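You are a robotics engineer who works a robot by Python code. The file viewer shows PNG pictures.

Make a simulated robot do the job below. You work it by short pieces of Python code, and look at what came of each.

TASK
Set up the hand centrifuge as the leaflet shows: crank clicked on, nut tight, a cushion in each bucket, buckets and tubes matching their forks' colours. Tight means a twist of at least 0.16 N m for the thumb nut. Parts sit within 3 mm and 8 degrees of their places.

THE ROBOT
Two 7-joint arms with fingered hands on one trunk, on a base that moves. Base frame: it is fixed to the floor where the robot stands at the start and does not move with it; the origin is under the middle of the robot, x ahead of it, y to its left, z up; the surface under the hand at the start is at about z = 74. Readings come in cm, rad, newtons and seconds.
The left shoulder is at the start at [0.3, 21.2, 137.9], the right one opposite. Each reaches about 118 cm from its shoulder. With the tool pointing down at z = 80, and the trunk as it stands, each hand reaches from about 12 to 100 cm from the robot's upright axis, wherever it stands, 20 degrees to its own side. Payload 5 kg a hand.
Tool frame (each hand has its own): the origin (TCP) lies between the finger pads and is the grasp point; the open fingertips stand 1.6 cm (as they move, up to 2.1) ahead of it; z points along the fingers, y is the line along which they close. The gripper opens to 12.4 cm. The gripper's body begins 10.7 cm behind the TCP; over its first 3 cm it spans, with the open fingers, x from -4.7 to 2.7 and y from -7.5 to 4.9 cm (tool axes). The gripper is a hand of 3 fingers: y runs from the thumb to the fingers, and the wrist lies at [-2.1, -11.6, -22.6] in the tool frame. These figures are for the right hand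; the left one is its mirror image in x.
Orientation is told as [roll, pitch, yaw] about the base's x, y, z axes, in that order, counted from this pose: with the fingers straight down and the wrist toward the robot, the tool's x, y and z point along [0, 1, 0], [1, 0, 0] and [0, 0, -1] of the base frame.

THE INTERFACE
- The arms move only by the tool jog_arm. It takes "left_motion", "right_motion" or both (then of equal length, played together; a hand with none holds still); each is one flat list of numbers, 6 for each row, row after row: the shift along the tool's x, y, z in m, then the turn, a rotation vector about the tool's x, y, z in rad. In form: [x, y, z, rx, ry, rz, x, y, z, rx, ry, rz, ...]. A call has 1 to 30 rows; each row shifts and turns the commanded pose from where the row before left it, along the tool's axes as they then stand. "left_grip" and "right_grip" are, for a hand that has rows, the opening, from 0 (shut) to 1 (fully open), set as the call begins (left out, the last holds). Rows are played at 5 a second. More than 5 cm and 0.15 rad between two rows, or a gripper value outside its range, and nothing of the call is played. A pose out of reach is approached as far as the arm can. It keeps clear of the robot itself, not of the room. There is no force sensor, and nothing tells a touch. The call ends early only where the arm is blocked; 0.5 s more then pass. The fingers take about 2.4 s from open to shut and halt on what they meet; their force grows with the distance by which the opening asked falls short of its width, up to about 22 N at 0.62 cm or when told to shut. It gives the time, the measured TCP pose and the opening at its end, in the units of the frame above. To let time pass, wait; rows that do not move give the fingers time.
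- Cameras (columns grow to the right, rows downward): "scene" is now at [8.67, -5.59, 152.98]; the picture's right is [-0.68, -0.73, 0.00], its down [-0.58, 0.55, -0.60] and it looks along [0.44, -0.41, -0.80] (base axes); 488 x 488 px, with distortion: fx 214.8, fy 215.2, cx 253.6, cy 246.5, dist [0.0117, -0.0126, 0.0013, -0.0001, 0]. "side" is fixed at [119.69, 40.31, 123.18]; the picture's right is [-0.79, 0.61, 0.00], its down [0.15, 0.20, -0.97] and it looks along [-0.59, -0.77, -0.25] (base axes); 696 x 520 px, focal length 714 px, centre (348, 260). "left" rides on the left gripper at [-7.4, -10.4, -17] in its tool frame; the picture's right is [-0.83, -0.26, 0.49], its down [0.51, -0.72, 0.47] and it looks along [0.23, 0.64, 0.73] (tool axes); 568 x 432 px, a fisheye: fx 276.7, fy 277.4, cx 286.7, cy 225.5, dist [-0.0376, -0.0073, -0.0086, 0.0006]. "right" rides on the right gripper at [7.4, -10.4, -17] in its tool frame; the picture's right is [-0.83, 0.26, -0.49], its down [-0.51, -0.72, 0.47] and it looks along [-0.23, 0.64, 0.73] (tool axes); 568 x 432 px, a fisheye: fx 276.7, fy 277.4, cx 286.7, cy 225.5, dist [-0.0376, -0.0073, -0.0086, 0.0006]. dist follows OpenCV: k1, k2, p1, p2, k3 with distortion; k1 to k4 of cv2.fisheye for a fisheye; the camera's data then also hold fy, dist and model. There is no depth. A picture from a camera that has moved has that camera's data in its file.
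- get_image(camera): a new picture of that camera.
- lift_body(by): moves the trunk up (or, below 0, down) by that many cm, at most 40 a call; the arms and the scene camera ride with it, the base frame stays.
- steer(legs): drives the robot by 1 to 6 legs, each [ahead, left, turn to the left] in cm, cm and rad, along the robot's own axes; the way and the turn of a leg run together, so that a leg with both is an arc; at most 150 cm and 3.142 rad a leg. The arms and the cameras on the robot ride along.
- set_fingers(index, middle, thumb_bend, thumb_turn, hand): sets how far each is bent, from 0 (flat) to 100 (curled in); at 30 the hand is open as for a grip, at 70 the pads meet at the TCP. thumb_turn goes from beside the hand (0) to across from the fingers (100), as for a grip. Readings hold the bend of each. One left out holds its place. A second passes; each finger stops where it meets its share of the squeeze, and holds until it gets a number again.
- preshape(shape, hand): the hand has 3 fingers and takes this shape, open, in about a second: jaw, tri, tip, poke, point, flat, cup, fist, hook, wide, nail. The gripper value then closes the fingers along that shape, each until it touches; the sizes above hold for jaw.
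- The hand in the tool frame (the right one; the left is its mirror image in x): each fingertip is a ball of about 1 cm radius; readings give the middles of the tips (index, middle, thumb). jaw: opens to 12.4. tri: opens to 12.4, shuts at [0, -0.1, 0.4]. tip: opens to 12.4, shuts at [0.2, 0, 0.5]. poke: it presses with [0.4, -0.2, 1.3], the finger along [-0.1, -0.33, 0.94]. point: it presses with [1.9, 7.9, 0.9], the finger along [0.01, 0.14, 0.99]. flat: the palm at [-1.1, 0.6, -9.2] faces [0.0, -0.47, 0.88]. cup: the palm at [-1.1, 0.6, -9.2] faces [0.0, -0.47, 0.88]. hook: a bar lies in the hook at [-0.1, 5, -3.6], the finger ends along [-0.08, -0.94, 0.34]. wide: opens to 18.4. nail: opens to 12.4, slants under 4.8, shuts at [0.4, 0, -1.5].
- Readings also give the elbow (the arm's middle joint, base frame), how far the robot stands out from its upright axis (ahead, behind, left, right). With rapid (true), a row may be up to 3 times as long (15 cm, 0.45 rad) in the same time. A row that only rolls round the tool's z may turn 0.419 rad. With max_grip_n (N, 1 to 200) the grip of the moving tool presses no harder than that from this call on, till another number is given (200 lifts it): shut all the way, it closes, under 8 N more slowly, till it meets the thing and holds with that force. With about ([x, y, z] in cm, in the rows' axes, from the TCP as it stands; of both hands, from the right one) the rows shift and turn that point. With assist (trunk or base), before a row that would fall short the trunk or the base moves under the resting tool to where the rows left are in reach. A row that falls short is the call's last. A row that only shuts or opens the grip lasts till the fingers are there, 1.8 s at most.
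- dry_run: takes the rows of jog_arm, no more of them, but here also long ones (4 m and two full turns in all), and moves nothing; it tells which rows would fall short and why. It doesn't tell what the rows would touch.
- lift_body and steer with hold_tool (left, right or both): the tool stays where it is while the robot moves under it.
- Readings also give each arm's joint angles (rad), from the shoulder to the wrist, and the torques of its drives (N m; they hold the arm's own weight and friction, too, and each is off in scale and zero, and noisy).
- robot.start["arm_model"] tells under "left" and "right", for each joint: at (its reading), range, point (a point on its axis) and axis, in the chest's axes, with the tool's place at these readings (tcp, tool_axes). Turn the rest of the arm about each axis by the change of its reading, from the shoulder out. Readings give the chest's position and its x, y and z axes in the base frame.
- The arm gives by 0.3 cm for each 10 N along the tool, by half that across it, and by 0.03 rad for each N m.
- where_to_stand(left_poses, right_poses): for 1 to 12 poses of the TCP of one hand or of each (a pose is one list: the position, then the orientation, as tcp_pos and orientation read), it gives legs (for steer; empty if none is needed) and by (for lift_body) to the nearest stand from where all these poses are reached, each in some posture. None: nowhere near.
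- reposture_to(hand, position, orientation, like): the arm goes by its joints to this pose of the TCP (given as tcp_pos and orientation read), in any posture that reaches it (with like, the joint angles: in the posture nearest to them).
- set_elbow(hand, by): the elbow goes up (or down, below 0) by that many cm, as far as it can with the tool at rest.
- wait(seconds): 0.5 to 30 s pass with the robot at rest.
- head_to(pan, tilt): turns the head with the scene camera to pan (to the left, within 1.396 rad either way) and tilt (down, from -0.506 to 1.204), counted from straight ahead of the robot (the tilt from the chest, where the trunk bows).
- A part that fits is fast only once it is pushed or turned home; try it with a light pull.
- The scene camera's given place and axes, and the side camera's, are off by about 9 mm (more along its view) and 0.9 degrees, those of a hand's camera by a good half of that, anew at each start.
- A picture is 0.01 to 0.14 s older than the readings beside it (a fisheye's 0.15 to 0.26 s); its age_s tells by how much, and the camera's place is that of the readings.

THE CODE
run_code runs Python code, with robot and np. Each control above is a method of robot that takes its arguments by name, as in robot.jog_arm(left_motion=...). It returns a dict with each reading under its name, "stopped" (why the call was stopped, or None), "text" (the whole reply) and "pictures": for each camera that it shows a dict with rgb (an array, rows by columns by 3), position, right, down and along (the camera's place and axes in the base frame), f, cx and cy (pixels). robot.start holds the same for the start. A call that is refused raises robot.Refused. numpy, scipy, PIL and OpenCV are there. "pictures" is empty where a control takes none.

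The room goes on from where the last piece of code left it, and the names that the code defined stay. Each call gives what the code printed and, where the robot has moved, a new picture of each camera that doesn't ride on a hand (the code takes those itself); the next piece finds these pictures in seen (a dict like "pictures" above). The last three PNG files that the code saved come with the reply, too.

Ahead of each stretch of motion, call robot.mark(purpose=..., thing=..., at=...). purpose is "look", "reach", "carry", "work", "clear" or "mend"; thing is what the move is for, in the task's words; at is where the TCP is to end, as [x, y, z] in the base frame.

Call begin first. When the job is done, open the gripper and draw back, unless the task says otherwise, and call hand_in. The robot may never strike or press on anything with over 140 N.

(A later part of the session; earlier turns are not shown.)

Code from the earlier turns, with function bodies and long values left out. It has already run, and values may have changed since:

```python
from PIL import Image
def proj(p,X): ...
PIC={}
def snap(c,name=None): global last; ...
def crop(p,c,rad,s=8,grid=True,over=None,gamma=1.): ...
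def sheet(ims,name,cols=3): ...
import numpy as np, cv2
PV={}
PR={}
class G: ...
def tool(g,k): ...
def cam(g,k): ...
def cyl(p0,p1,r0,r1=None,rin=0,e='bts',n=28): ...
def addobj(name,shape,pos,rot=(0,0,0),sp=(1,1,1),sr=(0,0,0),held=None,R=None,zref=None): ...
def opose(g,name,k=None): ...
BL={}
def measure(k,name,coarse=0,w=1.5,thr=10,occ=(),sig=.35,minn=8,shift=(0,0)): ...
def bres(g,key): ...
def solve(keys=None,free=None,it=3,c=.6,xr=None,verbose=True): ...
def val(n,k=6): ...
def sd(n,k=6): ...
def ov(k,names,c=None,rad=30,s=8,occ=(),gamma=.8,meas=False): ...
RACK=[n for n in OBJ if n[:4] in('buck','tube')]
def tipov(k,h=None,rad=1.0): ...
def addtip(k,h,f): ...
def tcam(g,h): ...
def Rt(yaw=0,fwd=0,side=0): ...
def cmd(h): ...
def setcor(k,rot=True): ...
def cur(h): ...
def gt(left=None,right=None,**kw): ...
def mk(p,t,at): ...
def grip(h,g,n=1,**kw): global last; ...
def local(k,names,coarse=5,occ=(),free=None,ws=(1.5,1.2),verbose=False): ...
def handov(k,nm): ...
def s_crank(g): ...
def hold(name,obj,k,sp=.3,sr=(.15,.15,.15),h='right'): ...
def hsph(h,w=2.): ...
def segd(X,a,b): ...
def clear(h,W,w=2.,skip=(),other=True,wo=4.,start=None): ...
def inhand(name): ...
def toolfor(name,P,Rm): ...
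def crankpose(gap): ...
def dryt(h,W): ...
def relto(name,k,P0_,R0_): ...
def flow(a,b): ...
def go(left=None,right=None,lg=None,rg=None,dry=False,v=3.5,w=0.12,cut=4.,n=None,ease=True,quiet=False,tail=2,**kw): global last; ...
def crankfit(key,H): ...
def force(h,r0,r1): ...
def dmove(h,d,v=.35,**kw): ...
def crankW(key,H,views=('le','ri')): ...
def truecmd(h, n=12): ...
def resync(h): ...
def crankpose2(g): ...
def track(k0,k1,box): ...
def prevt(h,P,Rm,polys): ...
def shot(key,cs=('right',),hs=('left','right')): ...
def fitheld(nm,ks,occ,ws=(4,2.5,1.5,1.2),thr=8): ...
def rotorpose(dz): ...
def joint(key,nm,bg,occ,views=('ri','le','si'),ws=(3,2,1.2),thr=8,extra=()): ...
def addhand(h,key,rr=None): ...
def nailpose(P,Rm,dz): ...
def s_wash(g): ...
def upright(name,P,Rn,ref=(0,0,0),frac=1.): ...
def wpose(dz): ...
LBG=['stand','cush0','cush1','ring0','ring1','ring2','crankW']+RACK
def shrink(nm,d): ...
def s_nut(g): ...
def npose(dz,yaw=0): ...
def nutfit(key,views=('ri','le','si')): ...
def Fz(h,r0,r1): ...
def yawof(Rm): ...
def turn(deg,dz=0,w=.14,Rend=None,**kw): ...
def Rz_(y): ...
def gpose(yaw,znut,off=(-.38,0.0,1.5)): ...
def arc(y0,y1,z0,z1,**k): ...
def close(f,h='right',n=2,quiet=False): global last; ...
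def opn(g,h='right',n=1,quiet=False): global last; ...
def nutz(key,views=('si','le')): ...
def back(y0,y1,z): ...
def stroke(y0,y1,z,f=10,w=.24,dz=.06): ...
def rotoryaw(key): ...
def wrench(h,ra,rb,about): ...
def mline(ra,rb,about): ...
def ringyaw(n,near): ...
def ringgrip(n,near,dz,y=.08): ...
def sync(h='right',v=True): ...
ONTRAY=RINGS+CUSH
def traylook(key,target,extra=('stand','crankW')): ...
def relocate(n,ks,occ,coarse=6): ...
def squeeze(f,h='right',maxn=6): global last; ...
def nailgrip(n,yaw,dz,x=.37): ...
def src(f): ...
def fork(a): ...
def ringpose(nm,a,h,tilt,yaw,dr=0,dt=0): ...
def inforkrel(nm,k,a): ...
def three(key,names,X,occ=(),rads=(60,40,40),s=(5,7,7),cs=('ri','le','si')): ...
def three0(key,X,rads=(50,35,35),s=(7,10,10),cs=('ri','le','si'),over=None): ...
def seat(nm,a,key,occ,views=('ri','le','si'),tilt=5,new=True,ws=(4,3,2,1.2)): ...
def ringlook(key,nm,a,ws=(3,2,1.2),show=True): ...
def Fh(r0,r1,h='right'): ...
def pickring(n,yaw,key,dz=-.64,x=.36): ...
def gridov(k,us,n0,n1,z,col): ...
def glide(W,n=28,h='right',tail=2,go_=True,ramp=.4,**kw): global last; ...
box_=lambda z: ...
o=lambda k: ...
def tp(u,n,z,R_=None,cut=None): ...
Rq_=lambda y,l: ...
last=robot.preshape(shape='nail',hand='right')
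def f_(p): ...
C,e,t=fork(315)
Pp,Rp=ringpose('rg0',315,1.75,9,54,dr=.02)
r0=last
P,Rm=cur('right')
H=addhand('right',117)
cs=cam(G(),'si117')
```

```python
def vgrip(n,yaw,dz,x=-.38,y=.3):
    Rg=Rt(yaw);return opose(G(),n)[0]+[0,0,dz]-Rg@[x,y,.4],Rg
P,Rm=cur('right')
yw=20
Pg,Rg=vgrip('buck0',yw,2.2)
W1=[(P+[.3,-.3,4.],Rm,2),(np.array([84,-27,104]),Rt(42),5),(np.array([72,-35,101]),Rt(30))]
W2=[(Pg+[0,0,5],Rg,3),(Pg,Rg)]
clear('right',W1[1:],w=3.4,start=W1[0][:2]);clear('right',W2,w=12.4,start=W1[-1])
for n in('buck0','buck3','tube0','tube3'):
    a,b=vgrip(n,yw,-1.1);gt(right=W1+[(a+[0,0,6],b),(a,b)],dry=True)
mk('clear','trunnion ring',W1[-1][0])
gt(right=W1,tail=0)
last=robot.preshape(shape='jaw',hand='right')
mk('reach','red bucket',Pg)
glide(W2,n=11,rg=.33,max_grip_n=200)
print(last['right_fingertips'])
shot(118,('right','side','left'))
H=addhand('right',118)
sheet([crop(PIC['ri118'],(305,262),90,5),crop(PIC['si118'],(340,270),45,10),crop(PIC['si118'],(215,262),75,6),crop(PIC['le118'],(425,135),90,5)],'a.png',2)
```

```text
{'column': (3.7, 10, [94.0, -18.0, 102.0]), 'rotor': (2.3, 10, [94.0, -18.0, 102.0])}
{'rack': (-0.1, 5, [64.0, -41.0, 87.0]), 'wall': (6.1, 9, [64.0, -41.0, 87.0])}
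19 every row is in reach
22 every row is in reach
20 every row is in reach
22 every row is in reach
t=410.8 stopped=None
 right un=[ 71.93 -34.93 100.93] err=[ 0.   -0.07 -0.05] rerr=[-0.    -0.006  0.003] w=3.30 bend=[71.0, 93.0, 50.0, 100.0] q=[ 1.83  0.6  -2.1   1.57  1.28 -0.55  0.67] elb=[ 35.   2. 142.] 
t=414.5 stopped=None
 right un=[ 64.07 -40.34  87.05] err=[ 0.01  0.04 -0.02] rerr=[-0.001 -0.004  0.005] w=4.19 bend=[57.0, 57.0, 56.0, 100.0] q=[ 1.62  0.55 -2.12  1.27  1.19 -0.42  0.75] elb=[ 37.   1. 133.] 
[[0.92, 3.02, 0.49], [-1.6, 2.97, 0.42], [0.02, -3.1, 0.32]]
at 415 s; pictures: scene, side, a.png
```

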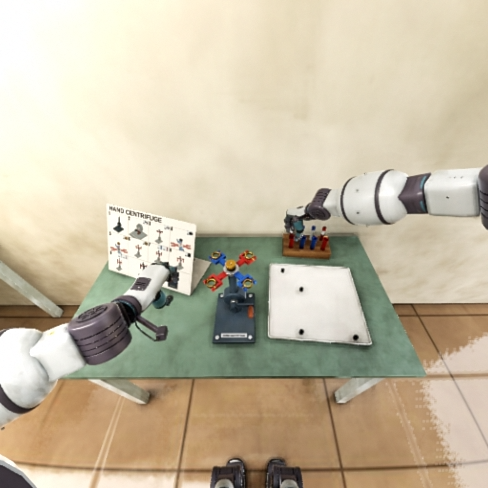

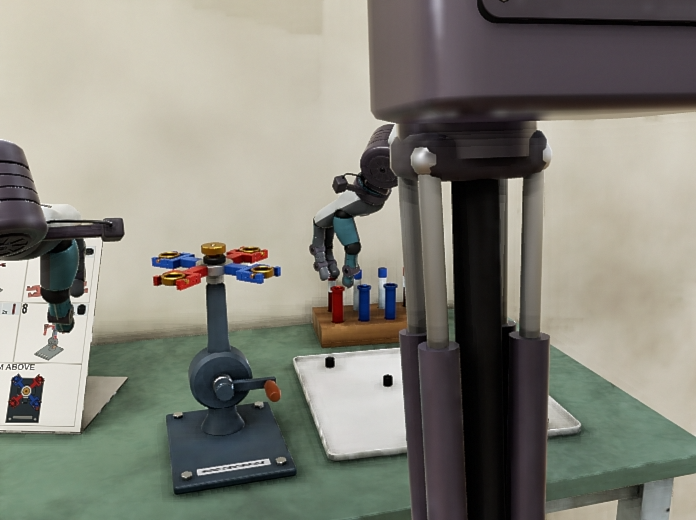

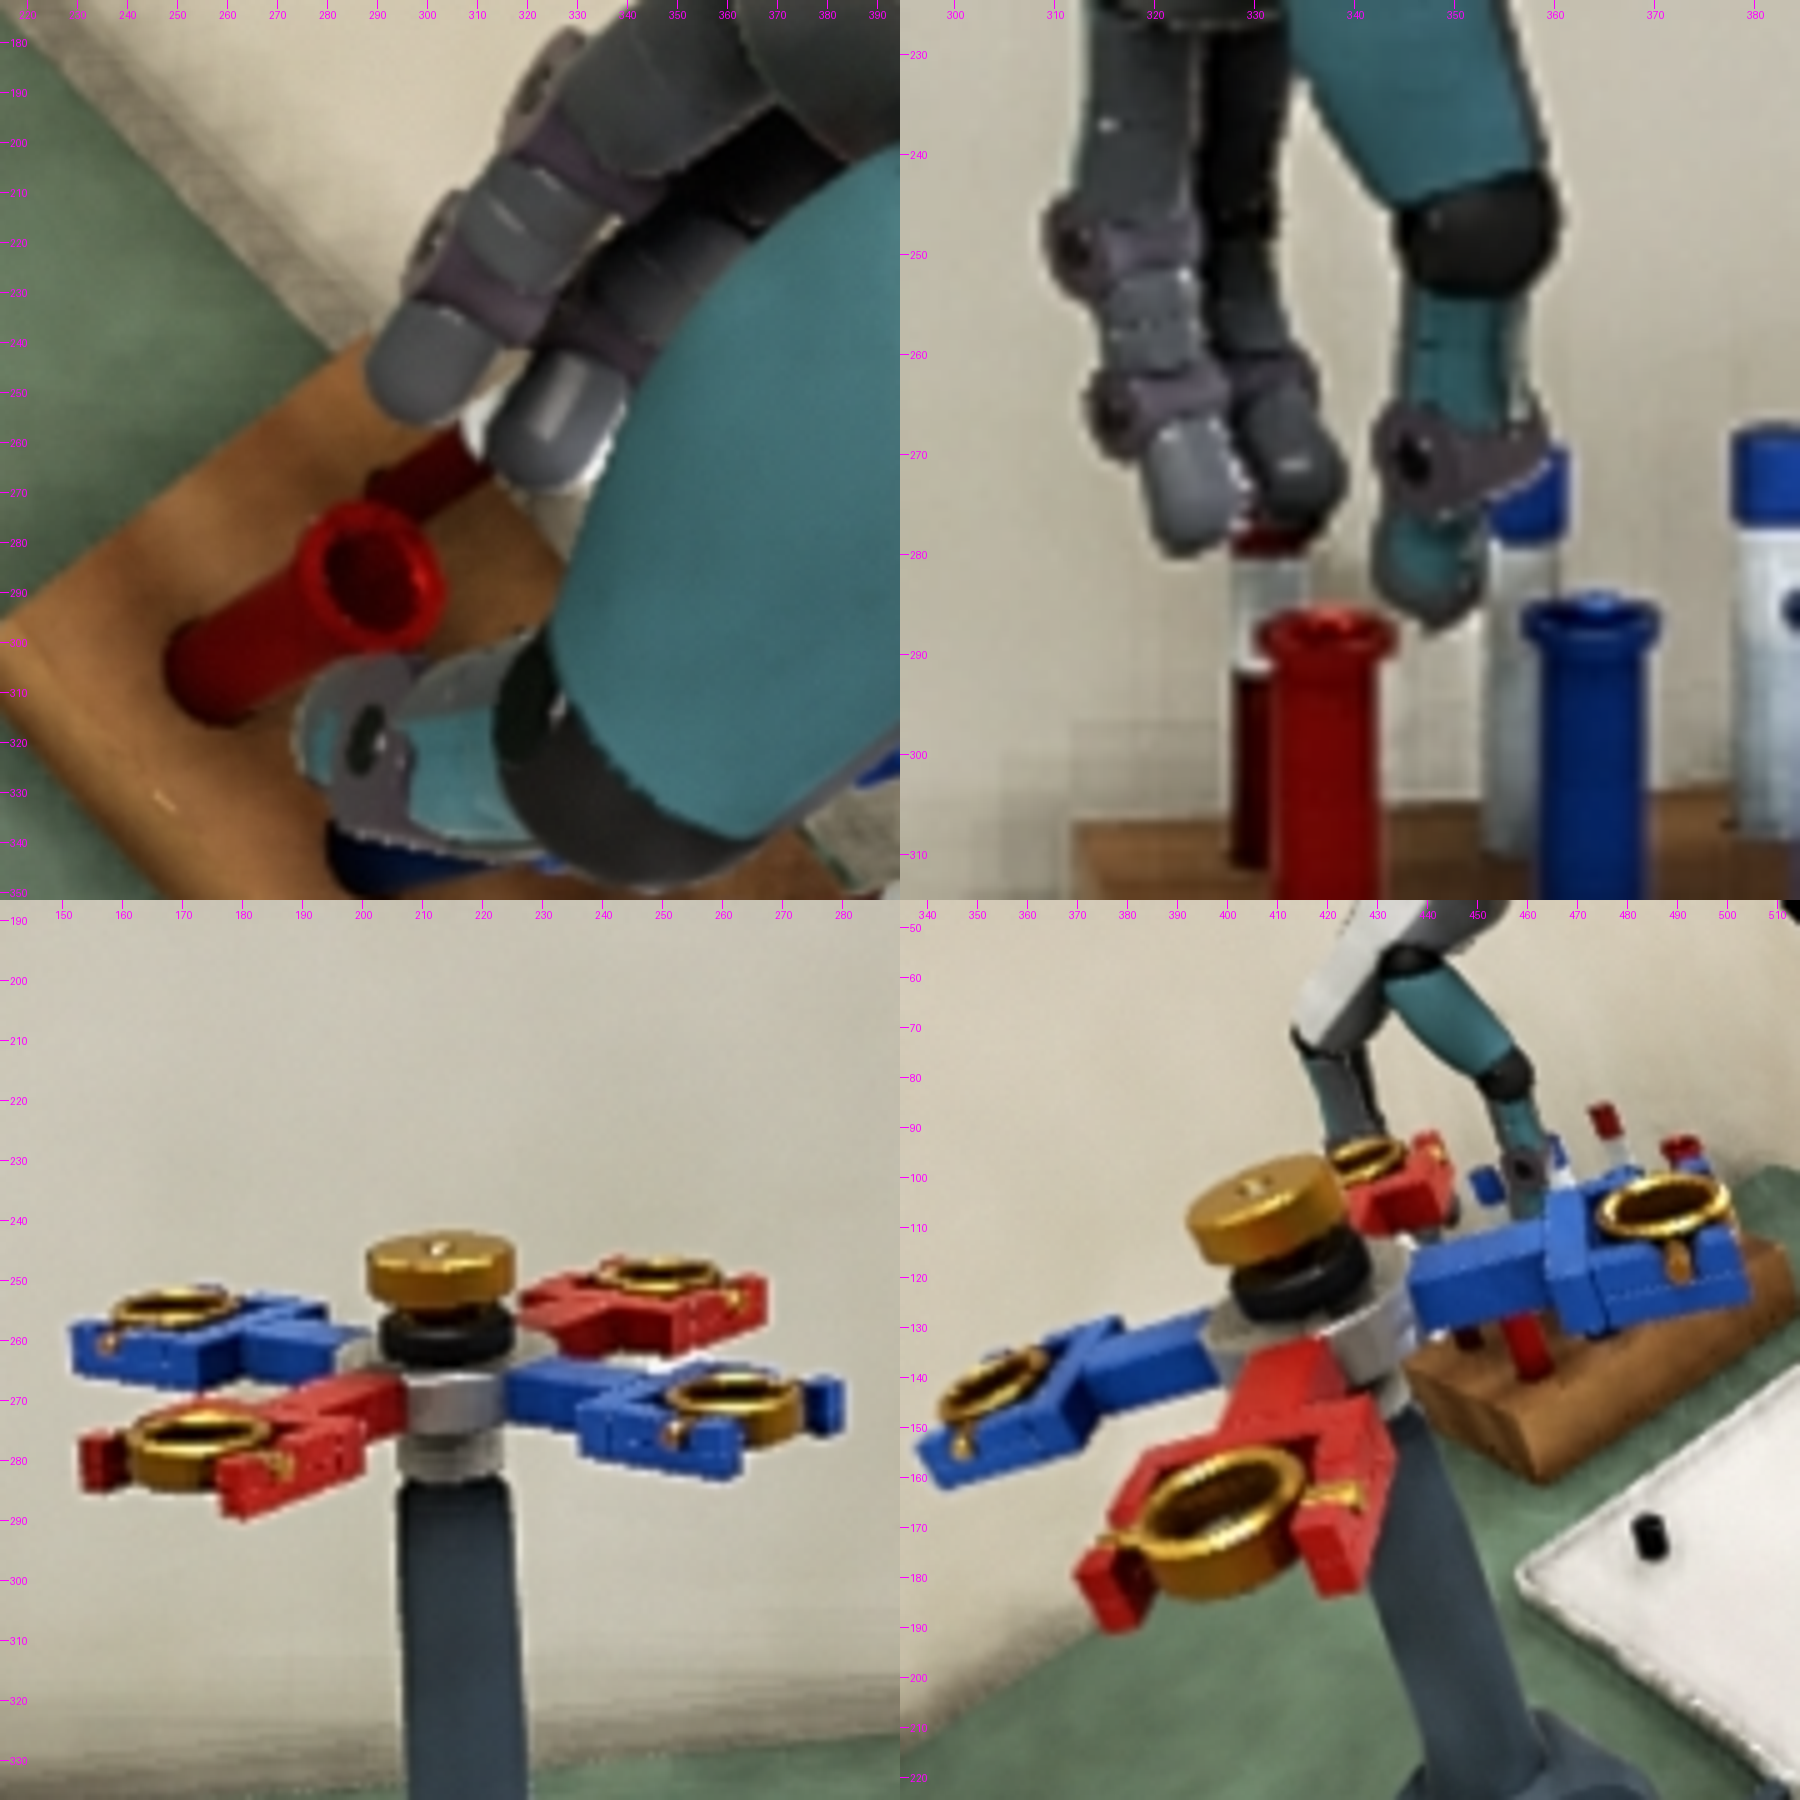

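```python
def racklook(key,target,extra=('stand','cush0','cush1')):
    key=str(key);k='ri'+key;H=addhand('right',key);bg=list(RACK)+[n for n in extra if n=='stand' or n in ONTRAY]
    for ws in((None,5),(2,0),(1.2,0)):
        for n in bg:
            kw=dict(coarse=4) if ws[0] is None else dict(w=ws[0])
            measure(k,n,occ=[H]+RACK,**kw)
        solve([(k,n) for n in bg],lambda n:n.startswith('T'+k+'.'),it=3,verbose=False)
    g=G();P,Rm=tool(g,k);print('T',val('T'+k),{n:(Rm.T@(opose(g,n)[0]-P)).round(2).tolist() for n in RACK if np.linalg.norm(opose(g,n)[0]-P)<10});return H
H=racklook(118,'buck0')
sheet([ov('ri118',['buck0','tube0','buck1'],c=(285,290),rad=50,s=9,occ=[H]+RACK),crop(PIC['si118'],(335,280),25,18,over=tipov('si118','right',.95))],'a.png',2)
setcor('ri118')
for n in('buck0','buck3','tube0','tube3'):
    a,b=vgrip(n,28,-1.1,y=.2);gt(right=[(a+[0,0,6],b),(a,b)],dry=True)
```

```text
T [-0.128 -0.05   0.009  0.002  0.     0.   ] {'buck0': [-0.25, 0.42, 2.51], 'buck1': [-4.76, -1.76, 2.5], 'tube0': [-3.03, 6.17, 1.08], 'tube1': [-7.52, 3.99, 1.07]}
cor right [-0.104 -0.074 -0.071] [ 0.001 -0.004  0.004]
6 every row is in reach
10 every row is in reach
7 every row is in reach
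10 every row is in reach
at 415 s; pictures: scene, side, a.png
```

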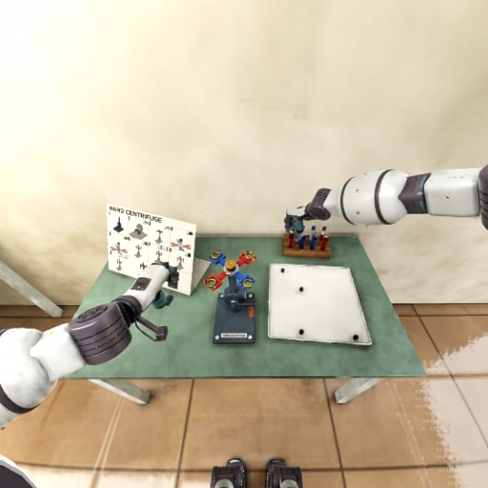

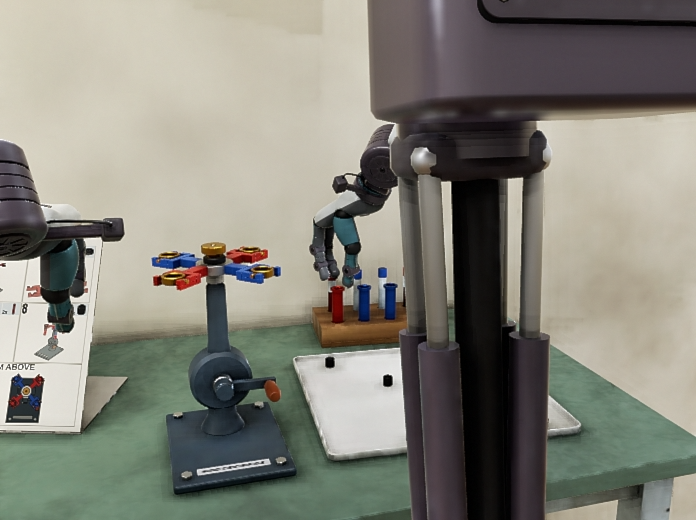

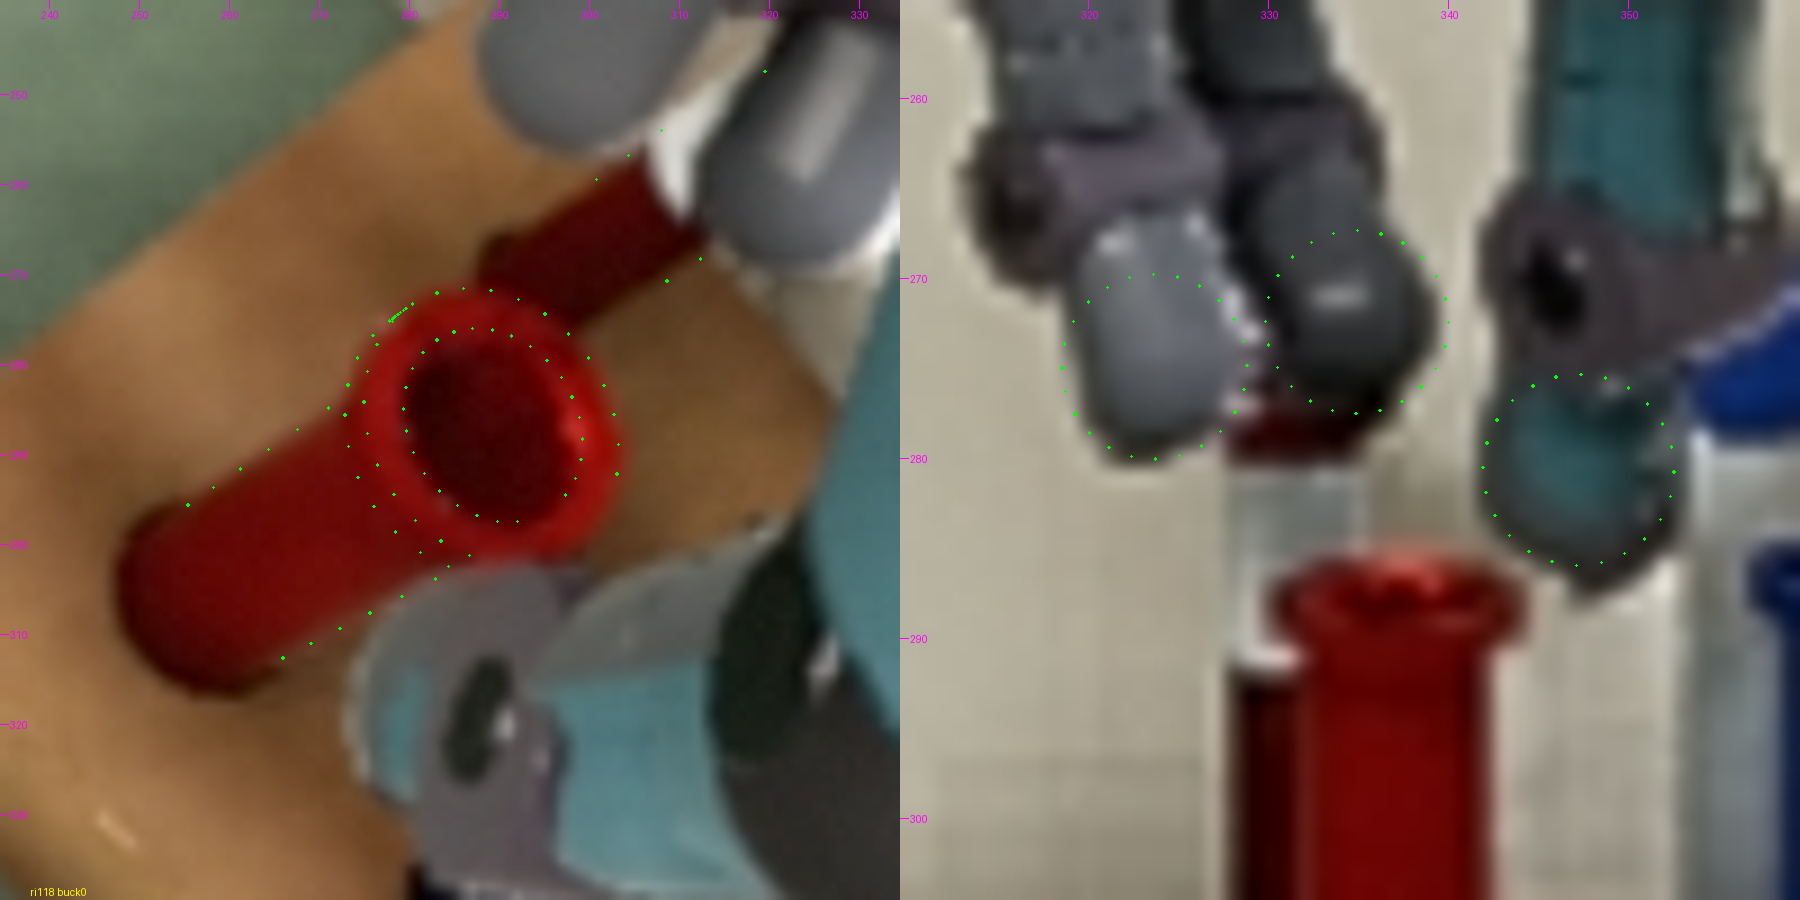

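```python
Pg,Rg=vgrip('buck0',28,-1.05,y=.25)
r0=last
mk('reach','red bucket',Pg)
gt(right=[(Pg+[0,0,2.6],Rg,.5),(Pg,Rg)],v=.7,rg=.28,tail=1);print(Fh(r0,last).round(1),last['right_fingertips'])
r1=last
squeeze(6,maxn=4);print(Fh(r1,last).round(1))
shot(119,('right','side','left'))
H=addhand('right',119)
sheet([ov('ri119',['buck0'],c=(295,280),rad=50,s=9,occ=[H]),ov('si119',['buck0'],c=(337,295),rad=32,s=14)],'a.png',2)
```

```text
t=416.4 stopped=None
 right un=[ 64.18 -40.49  83.79] err=[-0.02 -0.03 -0.12] rerr=[-0.003 -0.004 -0.001] w=3.30 bend=[59.0, 59.0, 59.0, 100.0] q=[ 1.58  0.52 -2.14  1.18  1.45 -0.33  0.39] elb=[ 38.   0. 131.] 
[-0.5 -0.9 -0.7] [[0.88, 2.69, 0.5], [-1.55, 2.72, 0.54], [0.05, -2.85, 0.38]]
squeeze [1.18, 1.15] 418.6 [[0.83, 1.42, 0.42], [-1.55, 1.47, 0.46], [0.02, -1.78, 0.26]]
[ 0.5 -0.1 -0.6]
at 419 s; pictures: scene, side, a.png
```

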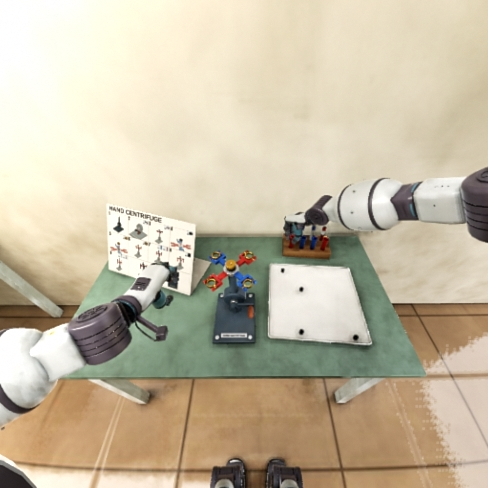

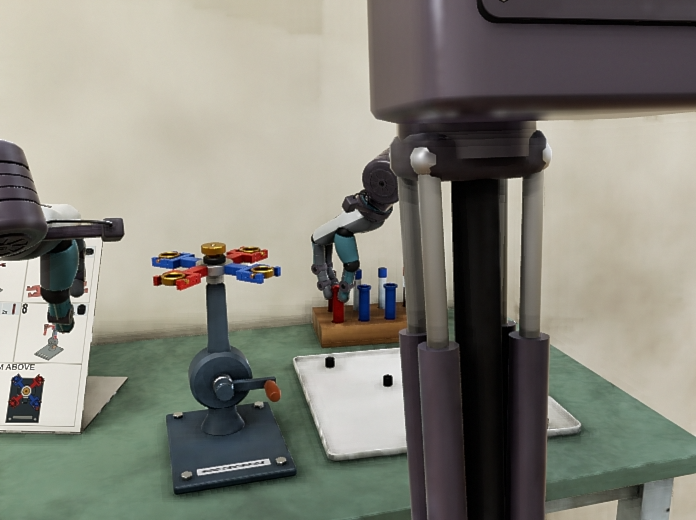

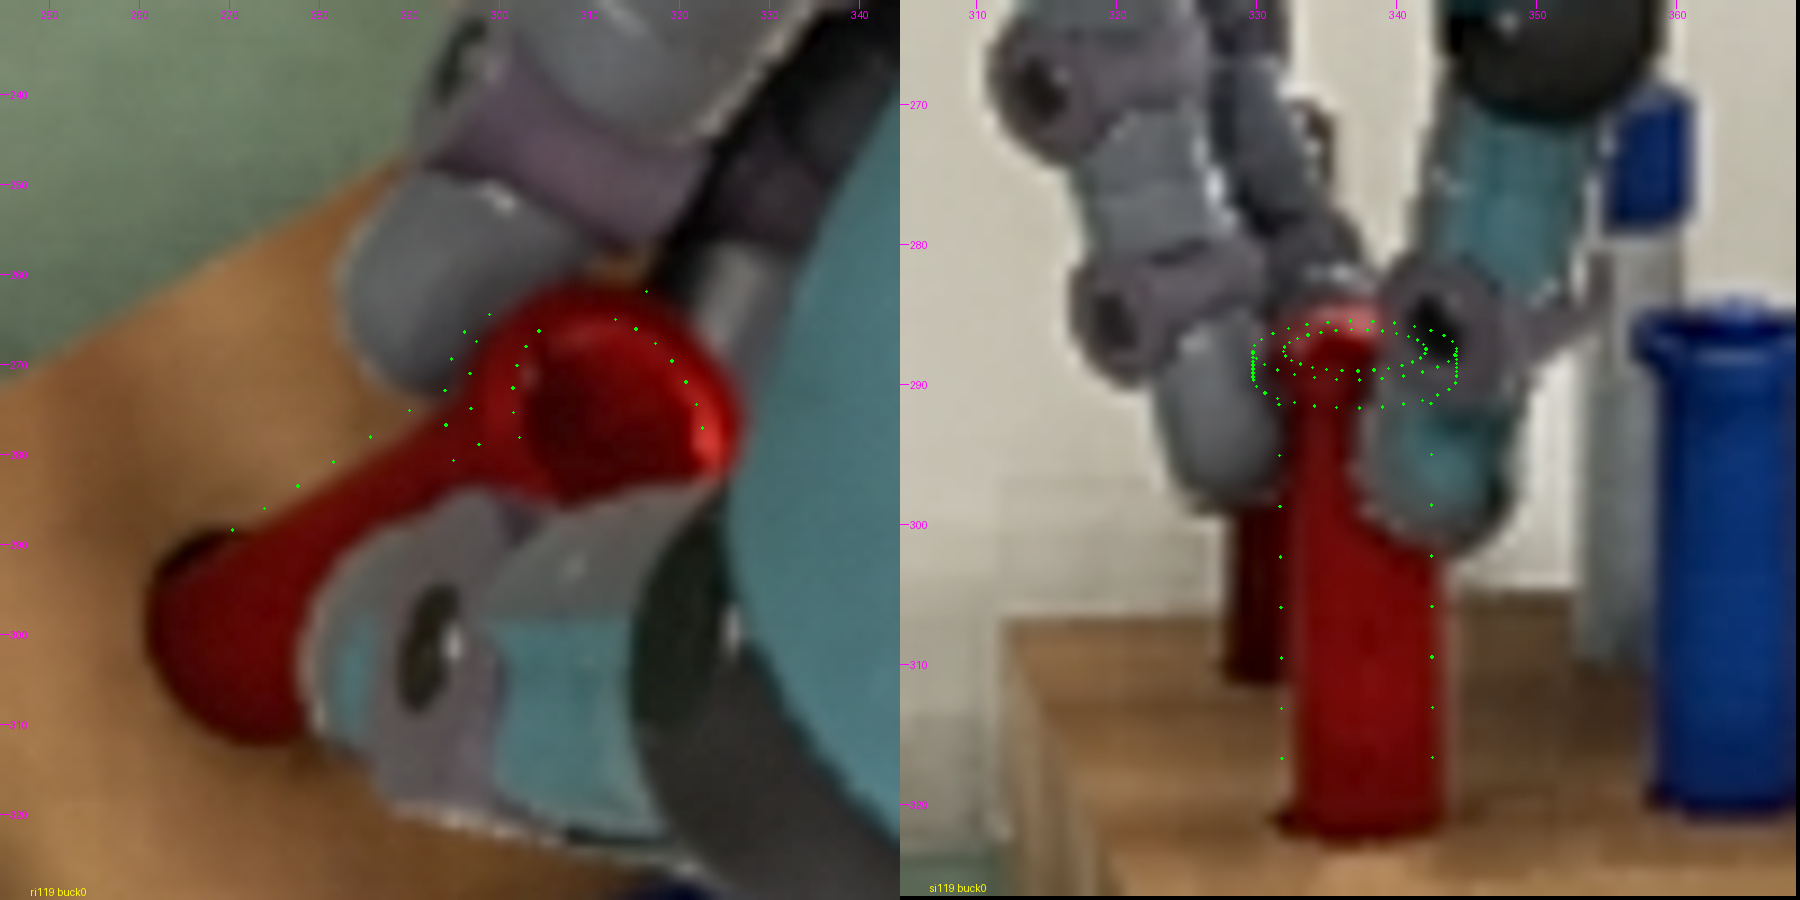

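```python
import inspect
snap('scene','sc119')
sheet([Image.fromarray(PIC[k]['rgb']) for k in('si119','sc119','ri119','le119')],'a.png',2)
print(cur('right'),last['right_gripper_width'],last['right_joint angles'])
```

```text
(array([ 64.098, -40.535,  83.835]), array([[ 0.883,  0.469, -0.   ],
       [ 0.469, -0.883, -0.   ],
       [ 0.   , -0.   , -1.   ]])) 1.15 [1.576, 0.52, -2.142, 1.178, 1.45, -0.328, 0.389]
at 419 s; pictures: a.png
```

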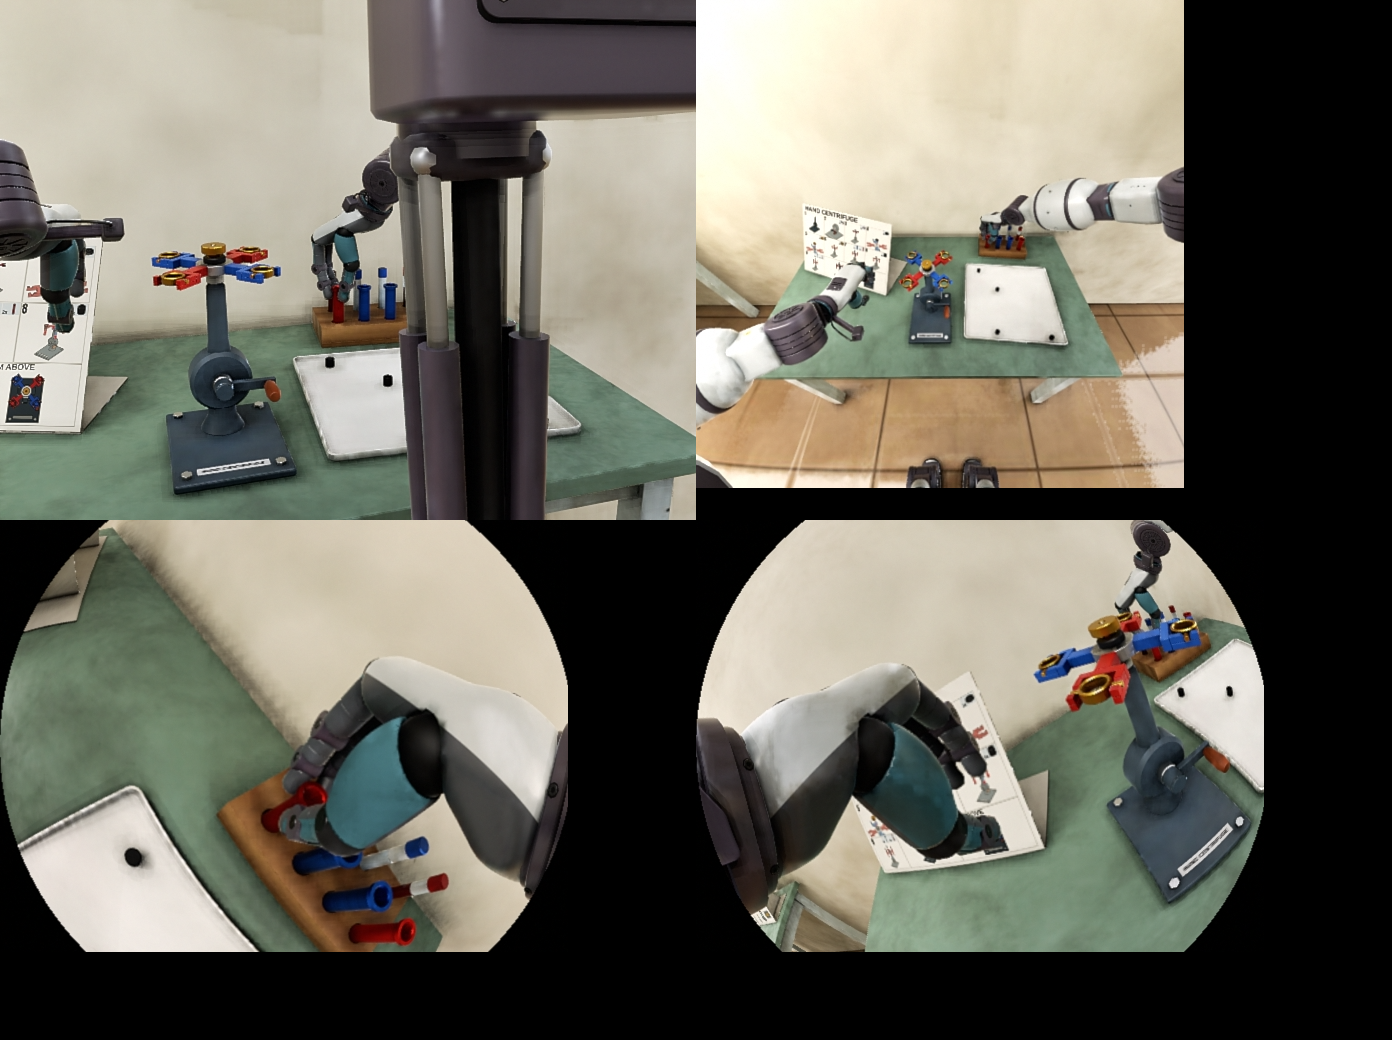

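```python
mk('carry','red bucket',[83.0,-16.9,100.3])
RACK.remove('buck0');LBG.remove('buck0')
P,Rg=cur('right');r0=last
glide([(P+[0,0,8],Rg)],n=9,tail=2)
force('right',r0,last);print(last['right_gripper_width'],last['right_fingertips'])
shot(120,('right','left','side'))
X=P+[0,0,4.5]
sheet(three0(120,X,rads=(80,50,50),s=(4,6,6)),'a.png',3)
```

```text
t=420.9 stopped=None
 right un=[ 64.09 -40.5   91.79] err=[-0.11 -0.04 -0.12] rerr=[-0.003 -0.004 -0.001] w=1.14 bend=[68.0, 66.0, 66.0, 100.0] q=[ 1.69  0.58 -2.12  1.3   1.45 -0.42  0.41] elb=[ 36.   1. 136.] 
F by hand [ 1.6 -1.2 -0.3] dtau [-0.51 -1.51  2.79 -0.46  0.07  0.06 -0.08]
1.14 [[0.83, 1.32, 0.47], [-1.55, 1.47, 0.46], [0.0, -1.66, 0.33]]
at 421 s; pictures: scene, side, a.png
```

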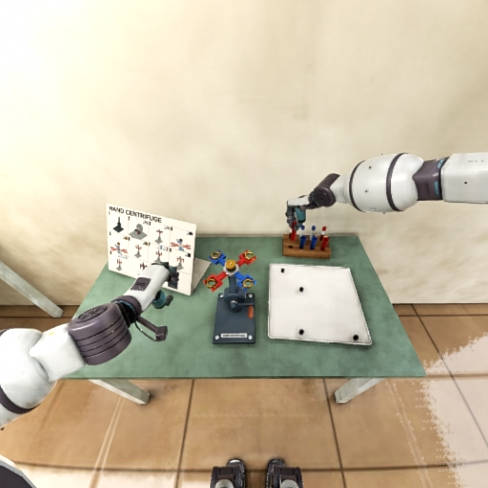

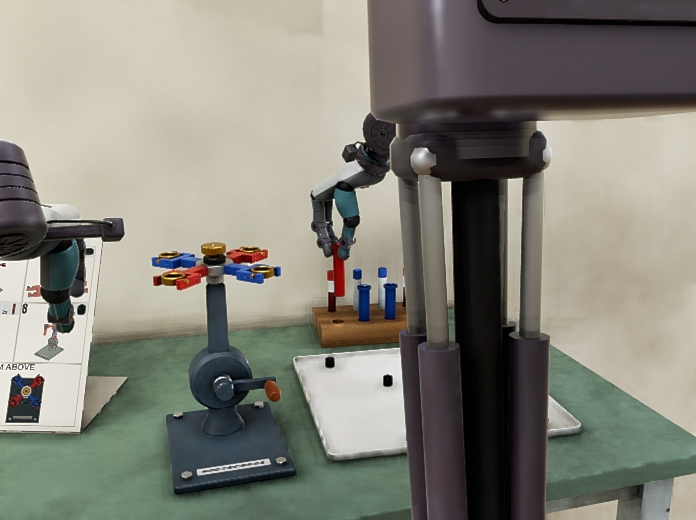

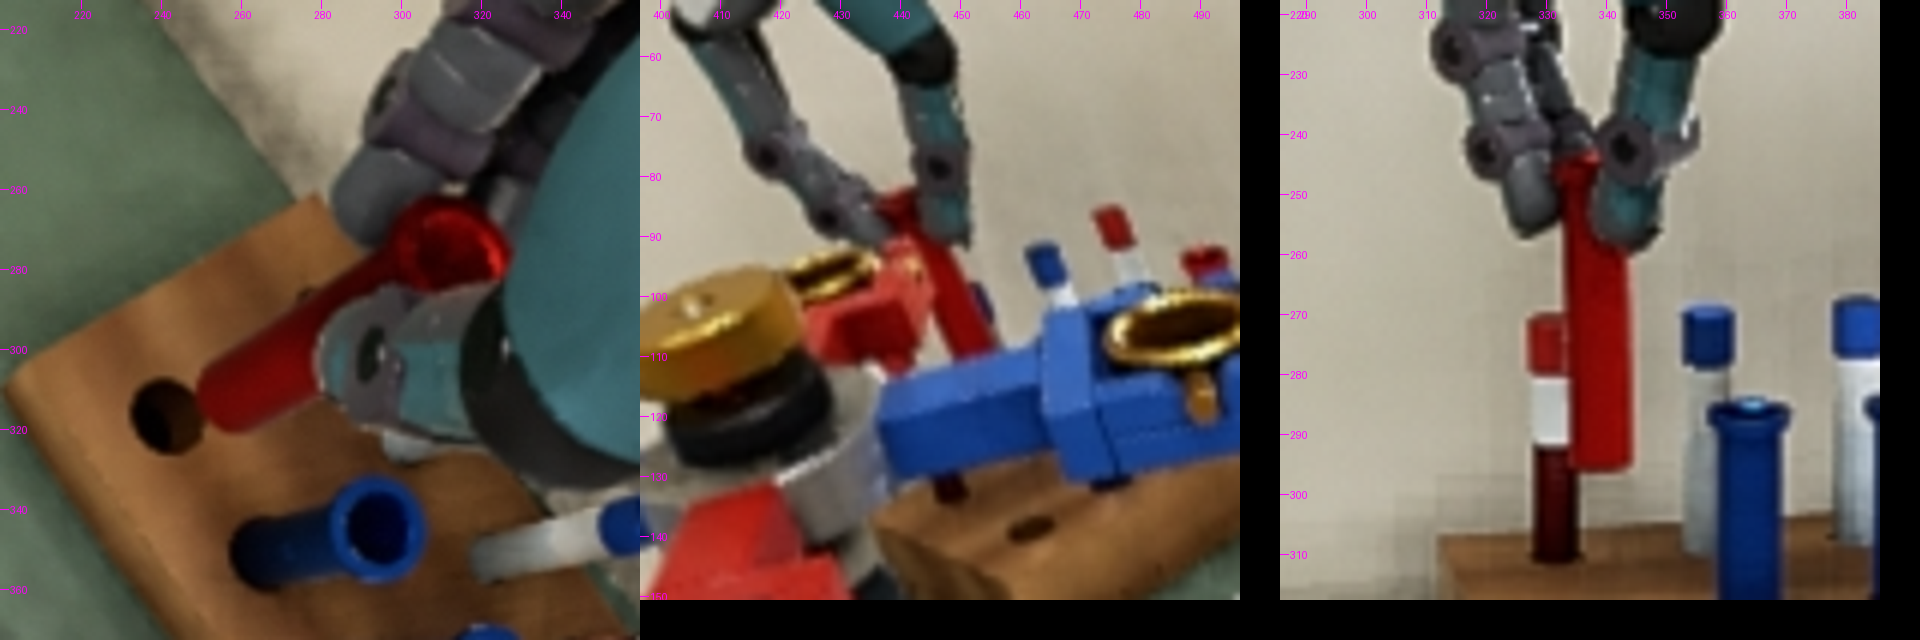

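```python
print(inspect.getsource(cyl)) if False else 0
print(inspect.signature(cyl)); print([ (k,PV[k],PR[k]) for k in('bfh','bfr','bri','br','tch','tcr','tr','ch','cr')])
PV['bl']=9.5;PR['bl']=(9.5,1.)
def s_buckF(g): return [cyl([0,0,-g('bfh')],[0,0,0],g('bfr'),rin=g('bri'),e='btsi'),cyl([0,0,-g('bl')],[0,0,-g('bfh')],g('br'),e='bs',n=32)]
H=addhand('right',120)
local('ri120',RACK+['stand','cush0'],coarse=4,occ=[H])
g=G();P,Rm=tool(g,'ri119');a,b=opose(g,'buck0')
addobj('hb0',s_buckF,Rm.T@(a-P),sp=(.4,.4,.4),sr=(.1,.1,0),held='right',R=Rm.T@b)
X=cur('right')[0]+[0,0,-3.5]
sheet(three(120,['hb0'],X,occ=[H],rads=(80,50,50),s=(4,6,6)),'a.png',3)
print(val('Tri120'),val('hb0'))
```

```text
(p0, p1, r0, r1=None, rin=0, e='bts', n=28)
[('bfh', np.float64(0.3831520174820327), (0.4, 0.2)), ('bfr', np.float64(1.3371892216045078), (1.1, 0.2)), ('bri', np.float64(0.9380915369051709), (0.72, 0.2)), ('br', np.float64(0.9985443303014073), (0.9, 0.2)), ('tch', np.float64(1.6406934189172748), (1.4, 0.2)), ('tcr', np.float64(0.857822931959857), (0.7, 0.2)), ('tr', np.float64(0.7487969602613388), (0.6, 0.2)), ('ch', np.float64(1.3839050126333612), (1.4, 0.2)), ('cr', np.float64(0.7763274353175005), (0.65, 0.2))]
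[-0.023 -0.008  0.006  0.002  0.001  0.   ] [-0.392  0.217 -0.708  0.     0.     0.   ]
at 421 s; pictures: a.png
```

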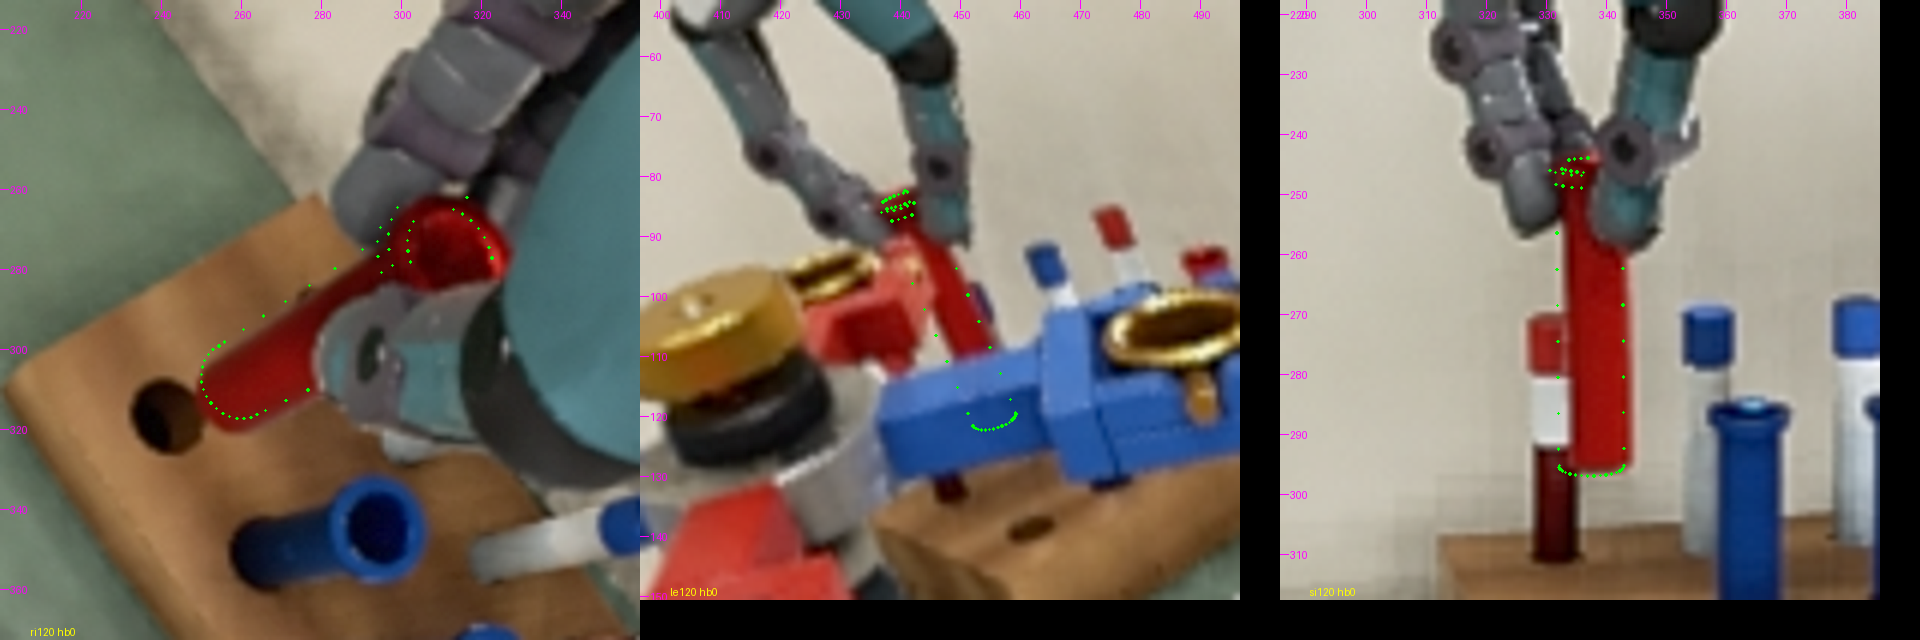

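```python
def fith(nm,ks,occ,extra=(),ws=(4,2.5,1.5,1.2),thr=8):
    for kk in [k for k in BL if k[1]==nm]: BL.pop(kk)
    for w in ws:
        for k in ks: measure(k,nm,w=w,occ=occ,thr=thr)
        solve([(k,nm) for k in ks],lambda n:n.startswith(nm+'.') or n in extra,verbose=False)
    a,b=inhand(nm)
    print(nm,val(nm),sd(nm),'axis',b[:,2].round(3),[(e,round(float(PV[e]),2)) for e in extra],[(k,len(BL[(k,nm)]['i']),float(np.median(np.abs(bres(G(),(k,nm)))).round(2))) for k in ks if (k,nm) in BL])
fith('hb0',['ri120','si120'],[H],extra=('bl',))
sheet(three(120,['hb0'],X,occ=[H],rads=(80,50,50),s=(4,6,6)),'a.png',3)
for n in('rFR','rBR','rFL','rBL'): print(n,opose(G(),n)[0],opose(G(),n)[1][:,2])
```

```text
hb0 [-0.585  0.272 -0.481  0.062  0.028  0.   ] [0.078 0.106 0.137 0.013 0.01  0.   ] axis [-0.03   0.065 -0.997] [('bl', 9.12)] [('ri120', 34, 0.2), ('si120', 38, 0.18)]
rFR [83.341 -5.972 97.862] [-0.099  0.079  0.992]
rBR [ 83.03  -16.936  98.03 ] [-0.009 -0.015  1.   ]
rFL [94.159 -6.003 97.917] [0.022 0.063 0.998]
rBL [ 94.104 -16.844  98.081] [ 0.058 -0.027  0.998]
at 421 s; pictures: a.png
```

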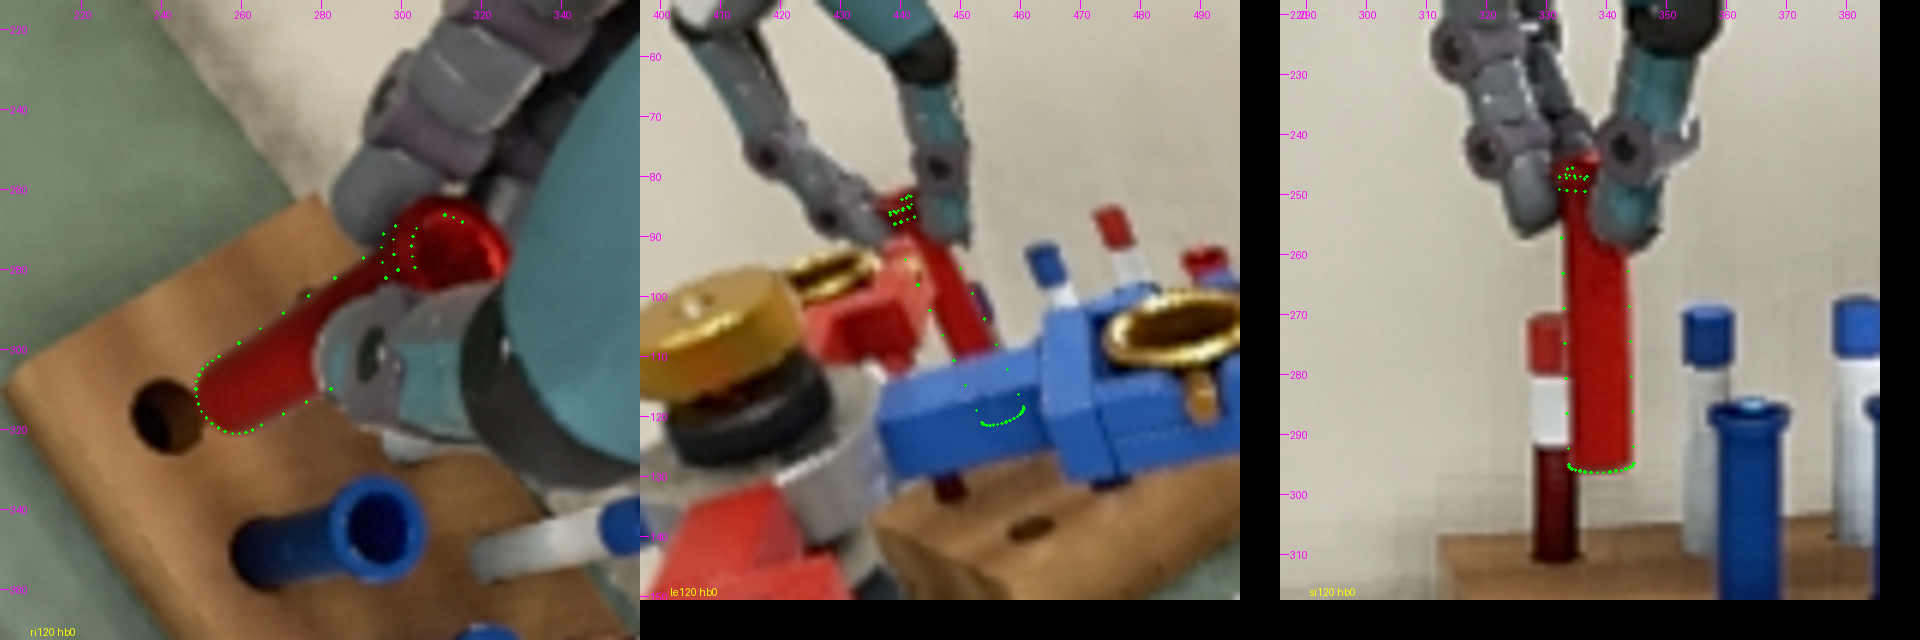

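```python
PR['hb0.2']=(-.8,.05);PV['hb0.2']=-.8;PV['bl']=9.45
fith('hb0',['ri120','si120'],[],extra=('bl',),ws=(2,1.5,1.2))
sheet(three(120,['hb0'],X,occ=[],rads=(80,50,50),s=(4,6,6)),'a.png',3)
def ringc(a):
    C,e,t=fork(a);n={45:'rFL',135:'rFR',225:'rBR',315:'rBL'}[a];p=opose(G(),n)[0]
    return np.array([.5*(C[0]+p[0]),.5*(C[1]+p[1]),98.68])
for a in(45,135,225,315): print(a,fork(a)[0],ringc(a))
setcor('ri120')
Ph,Rh=upright('hb0',ringc(225)+[0,0,1.0],Rt(42),ref=(0,0,-PV['bl']))
P,Rg=cur('right')
W=[(P+[1,1.5,8],Rg,6),(Ph+[-6,-7,3.0],Rh,6),(Ph+[0,0,2.2],Rh,2),(Ph,Rh)]
print(Ph);clear('right',W);glide(W,n=22,go_=False)
```

```text
hb0 [-0.559  0.239 -0.763  0.057  0.024  0.   ] [0.027 0.034 0.039 0.005 0.004 0.   ] axis [-0.026  0.059 -0.998] [('bl', 9.39)] [('ri120', 79, 0.3), ('si120', 103, 0.3)]
45 [94.13  -6.045 97.539] [94.144 -6.024 98.68 ]
135 [83.212 -5.985 97.552] [83.276 -5.979 98.68 ]
225 [ 83.152 -16.903  97.581] [ 83.091 -16.919  98.68 ]
315 [ 94.07  -16.962  97.568] [ 94.087 -16.903  98.68 ]
cor right [-0.135 -0.052 -0.107] [ 0.    -0.003 -0.002]
[ 83.363 -16.416 108.279]
{'rack': (5.2, 5, [64.0, -41.0, 92.0]), 'rotor': (7.9, 10, [83.0, -16.0, 108.0])}
max step [2.878 0.032] every row is in reach
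at 421 s; pictures: scene, side, a.png
```

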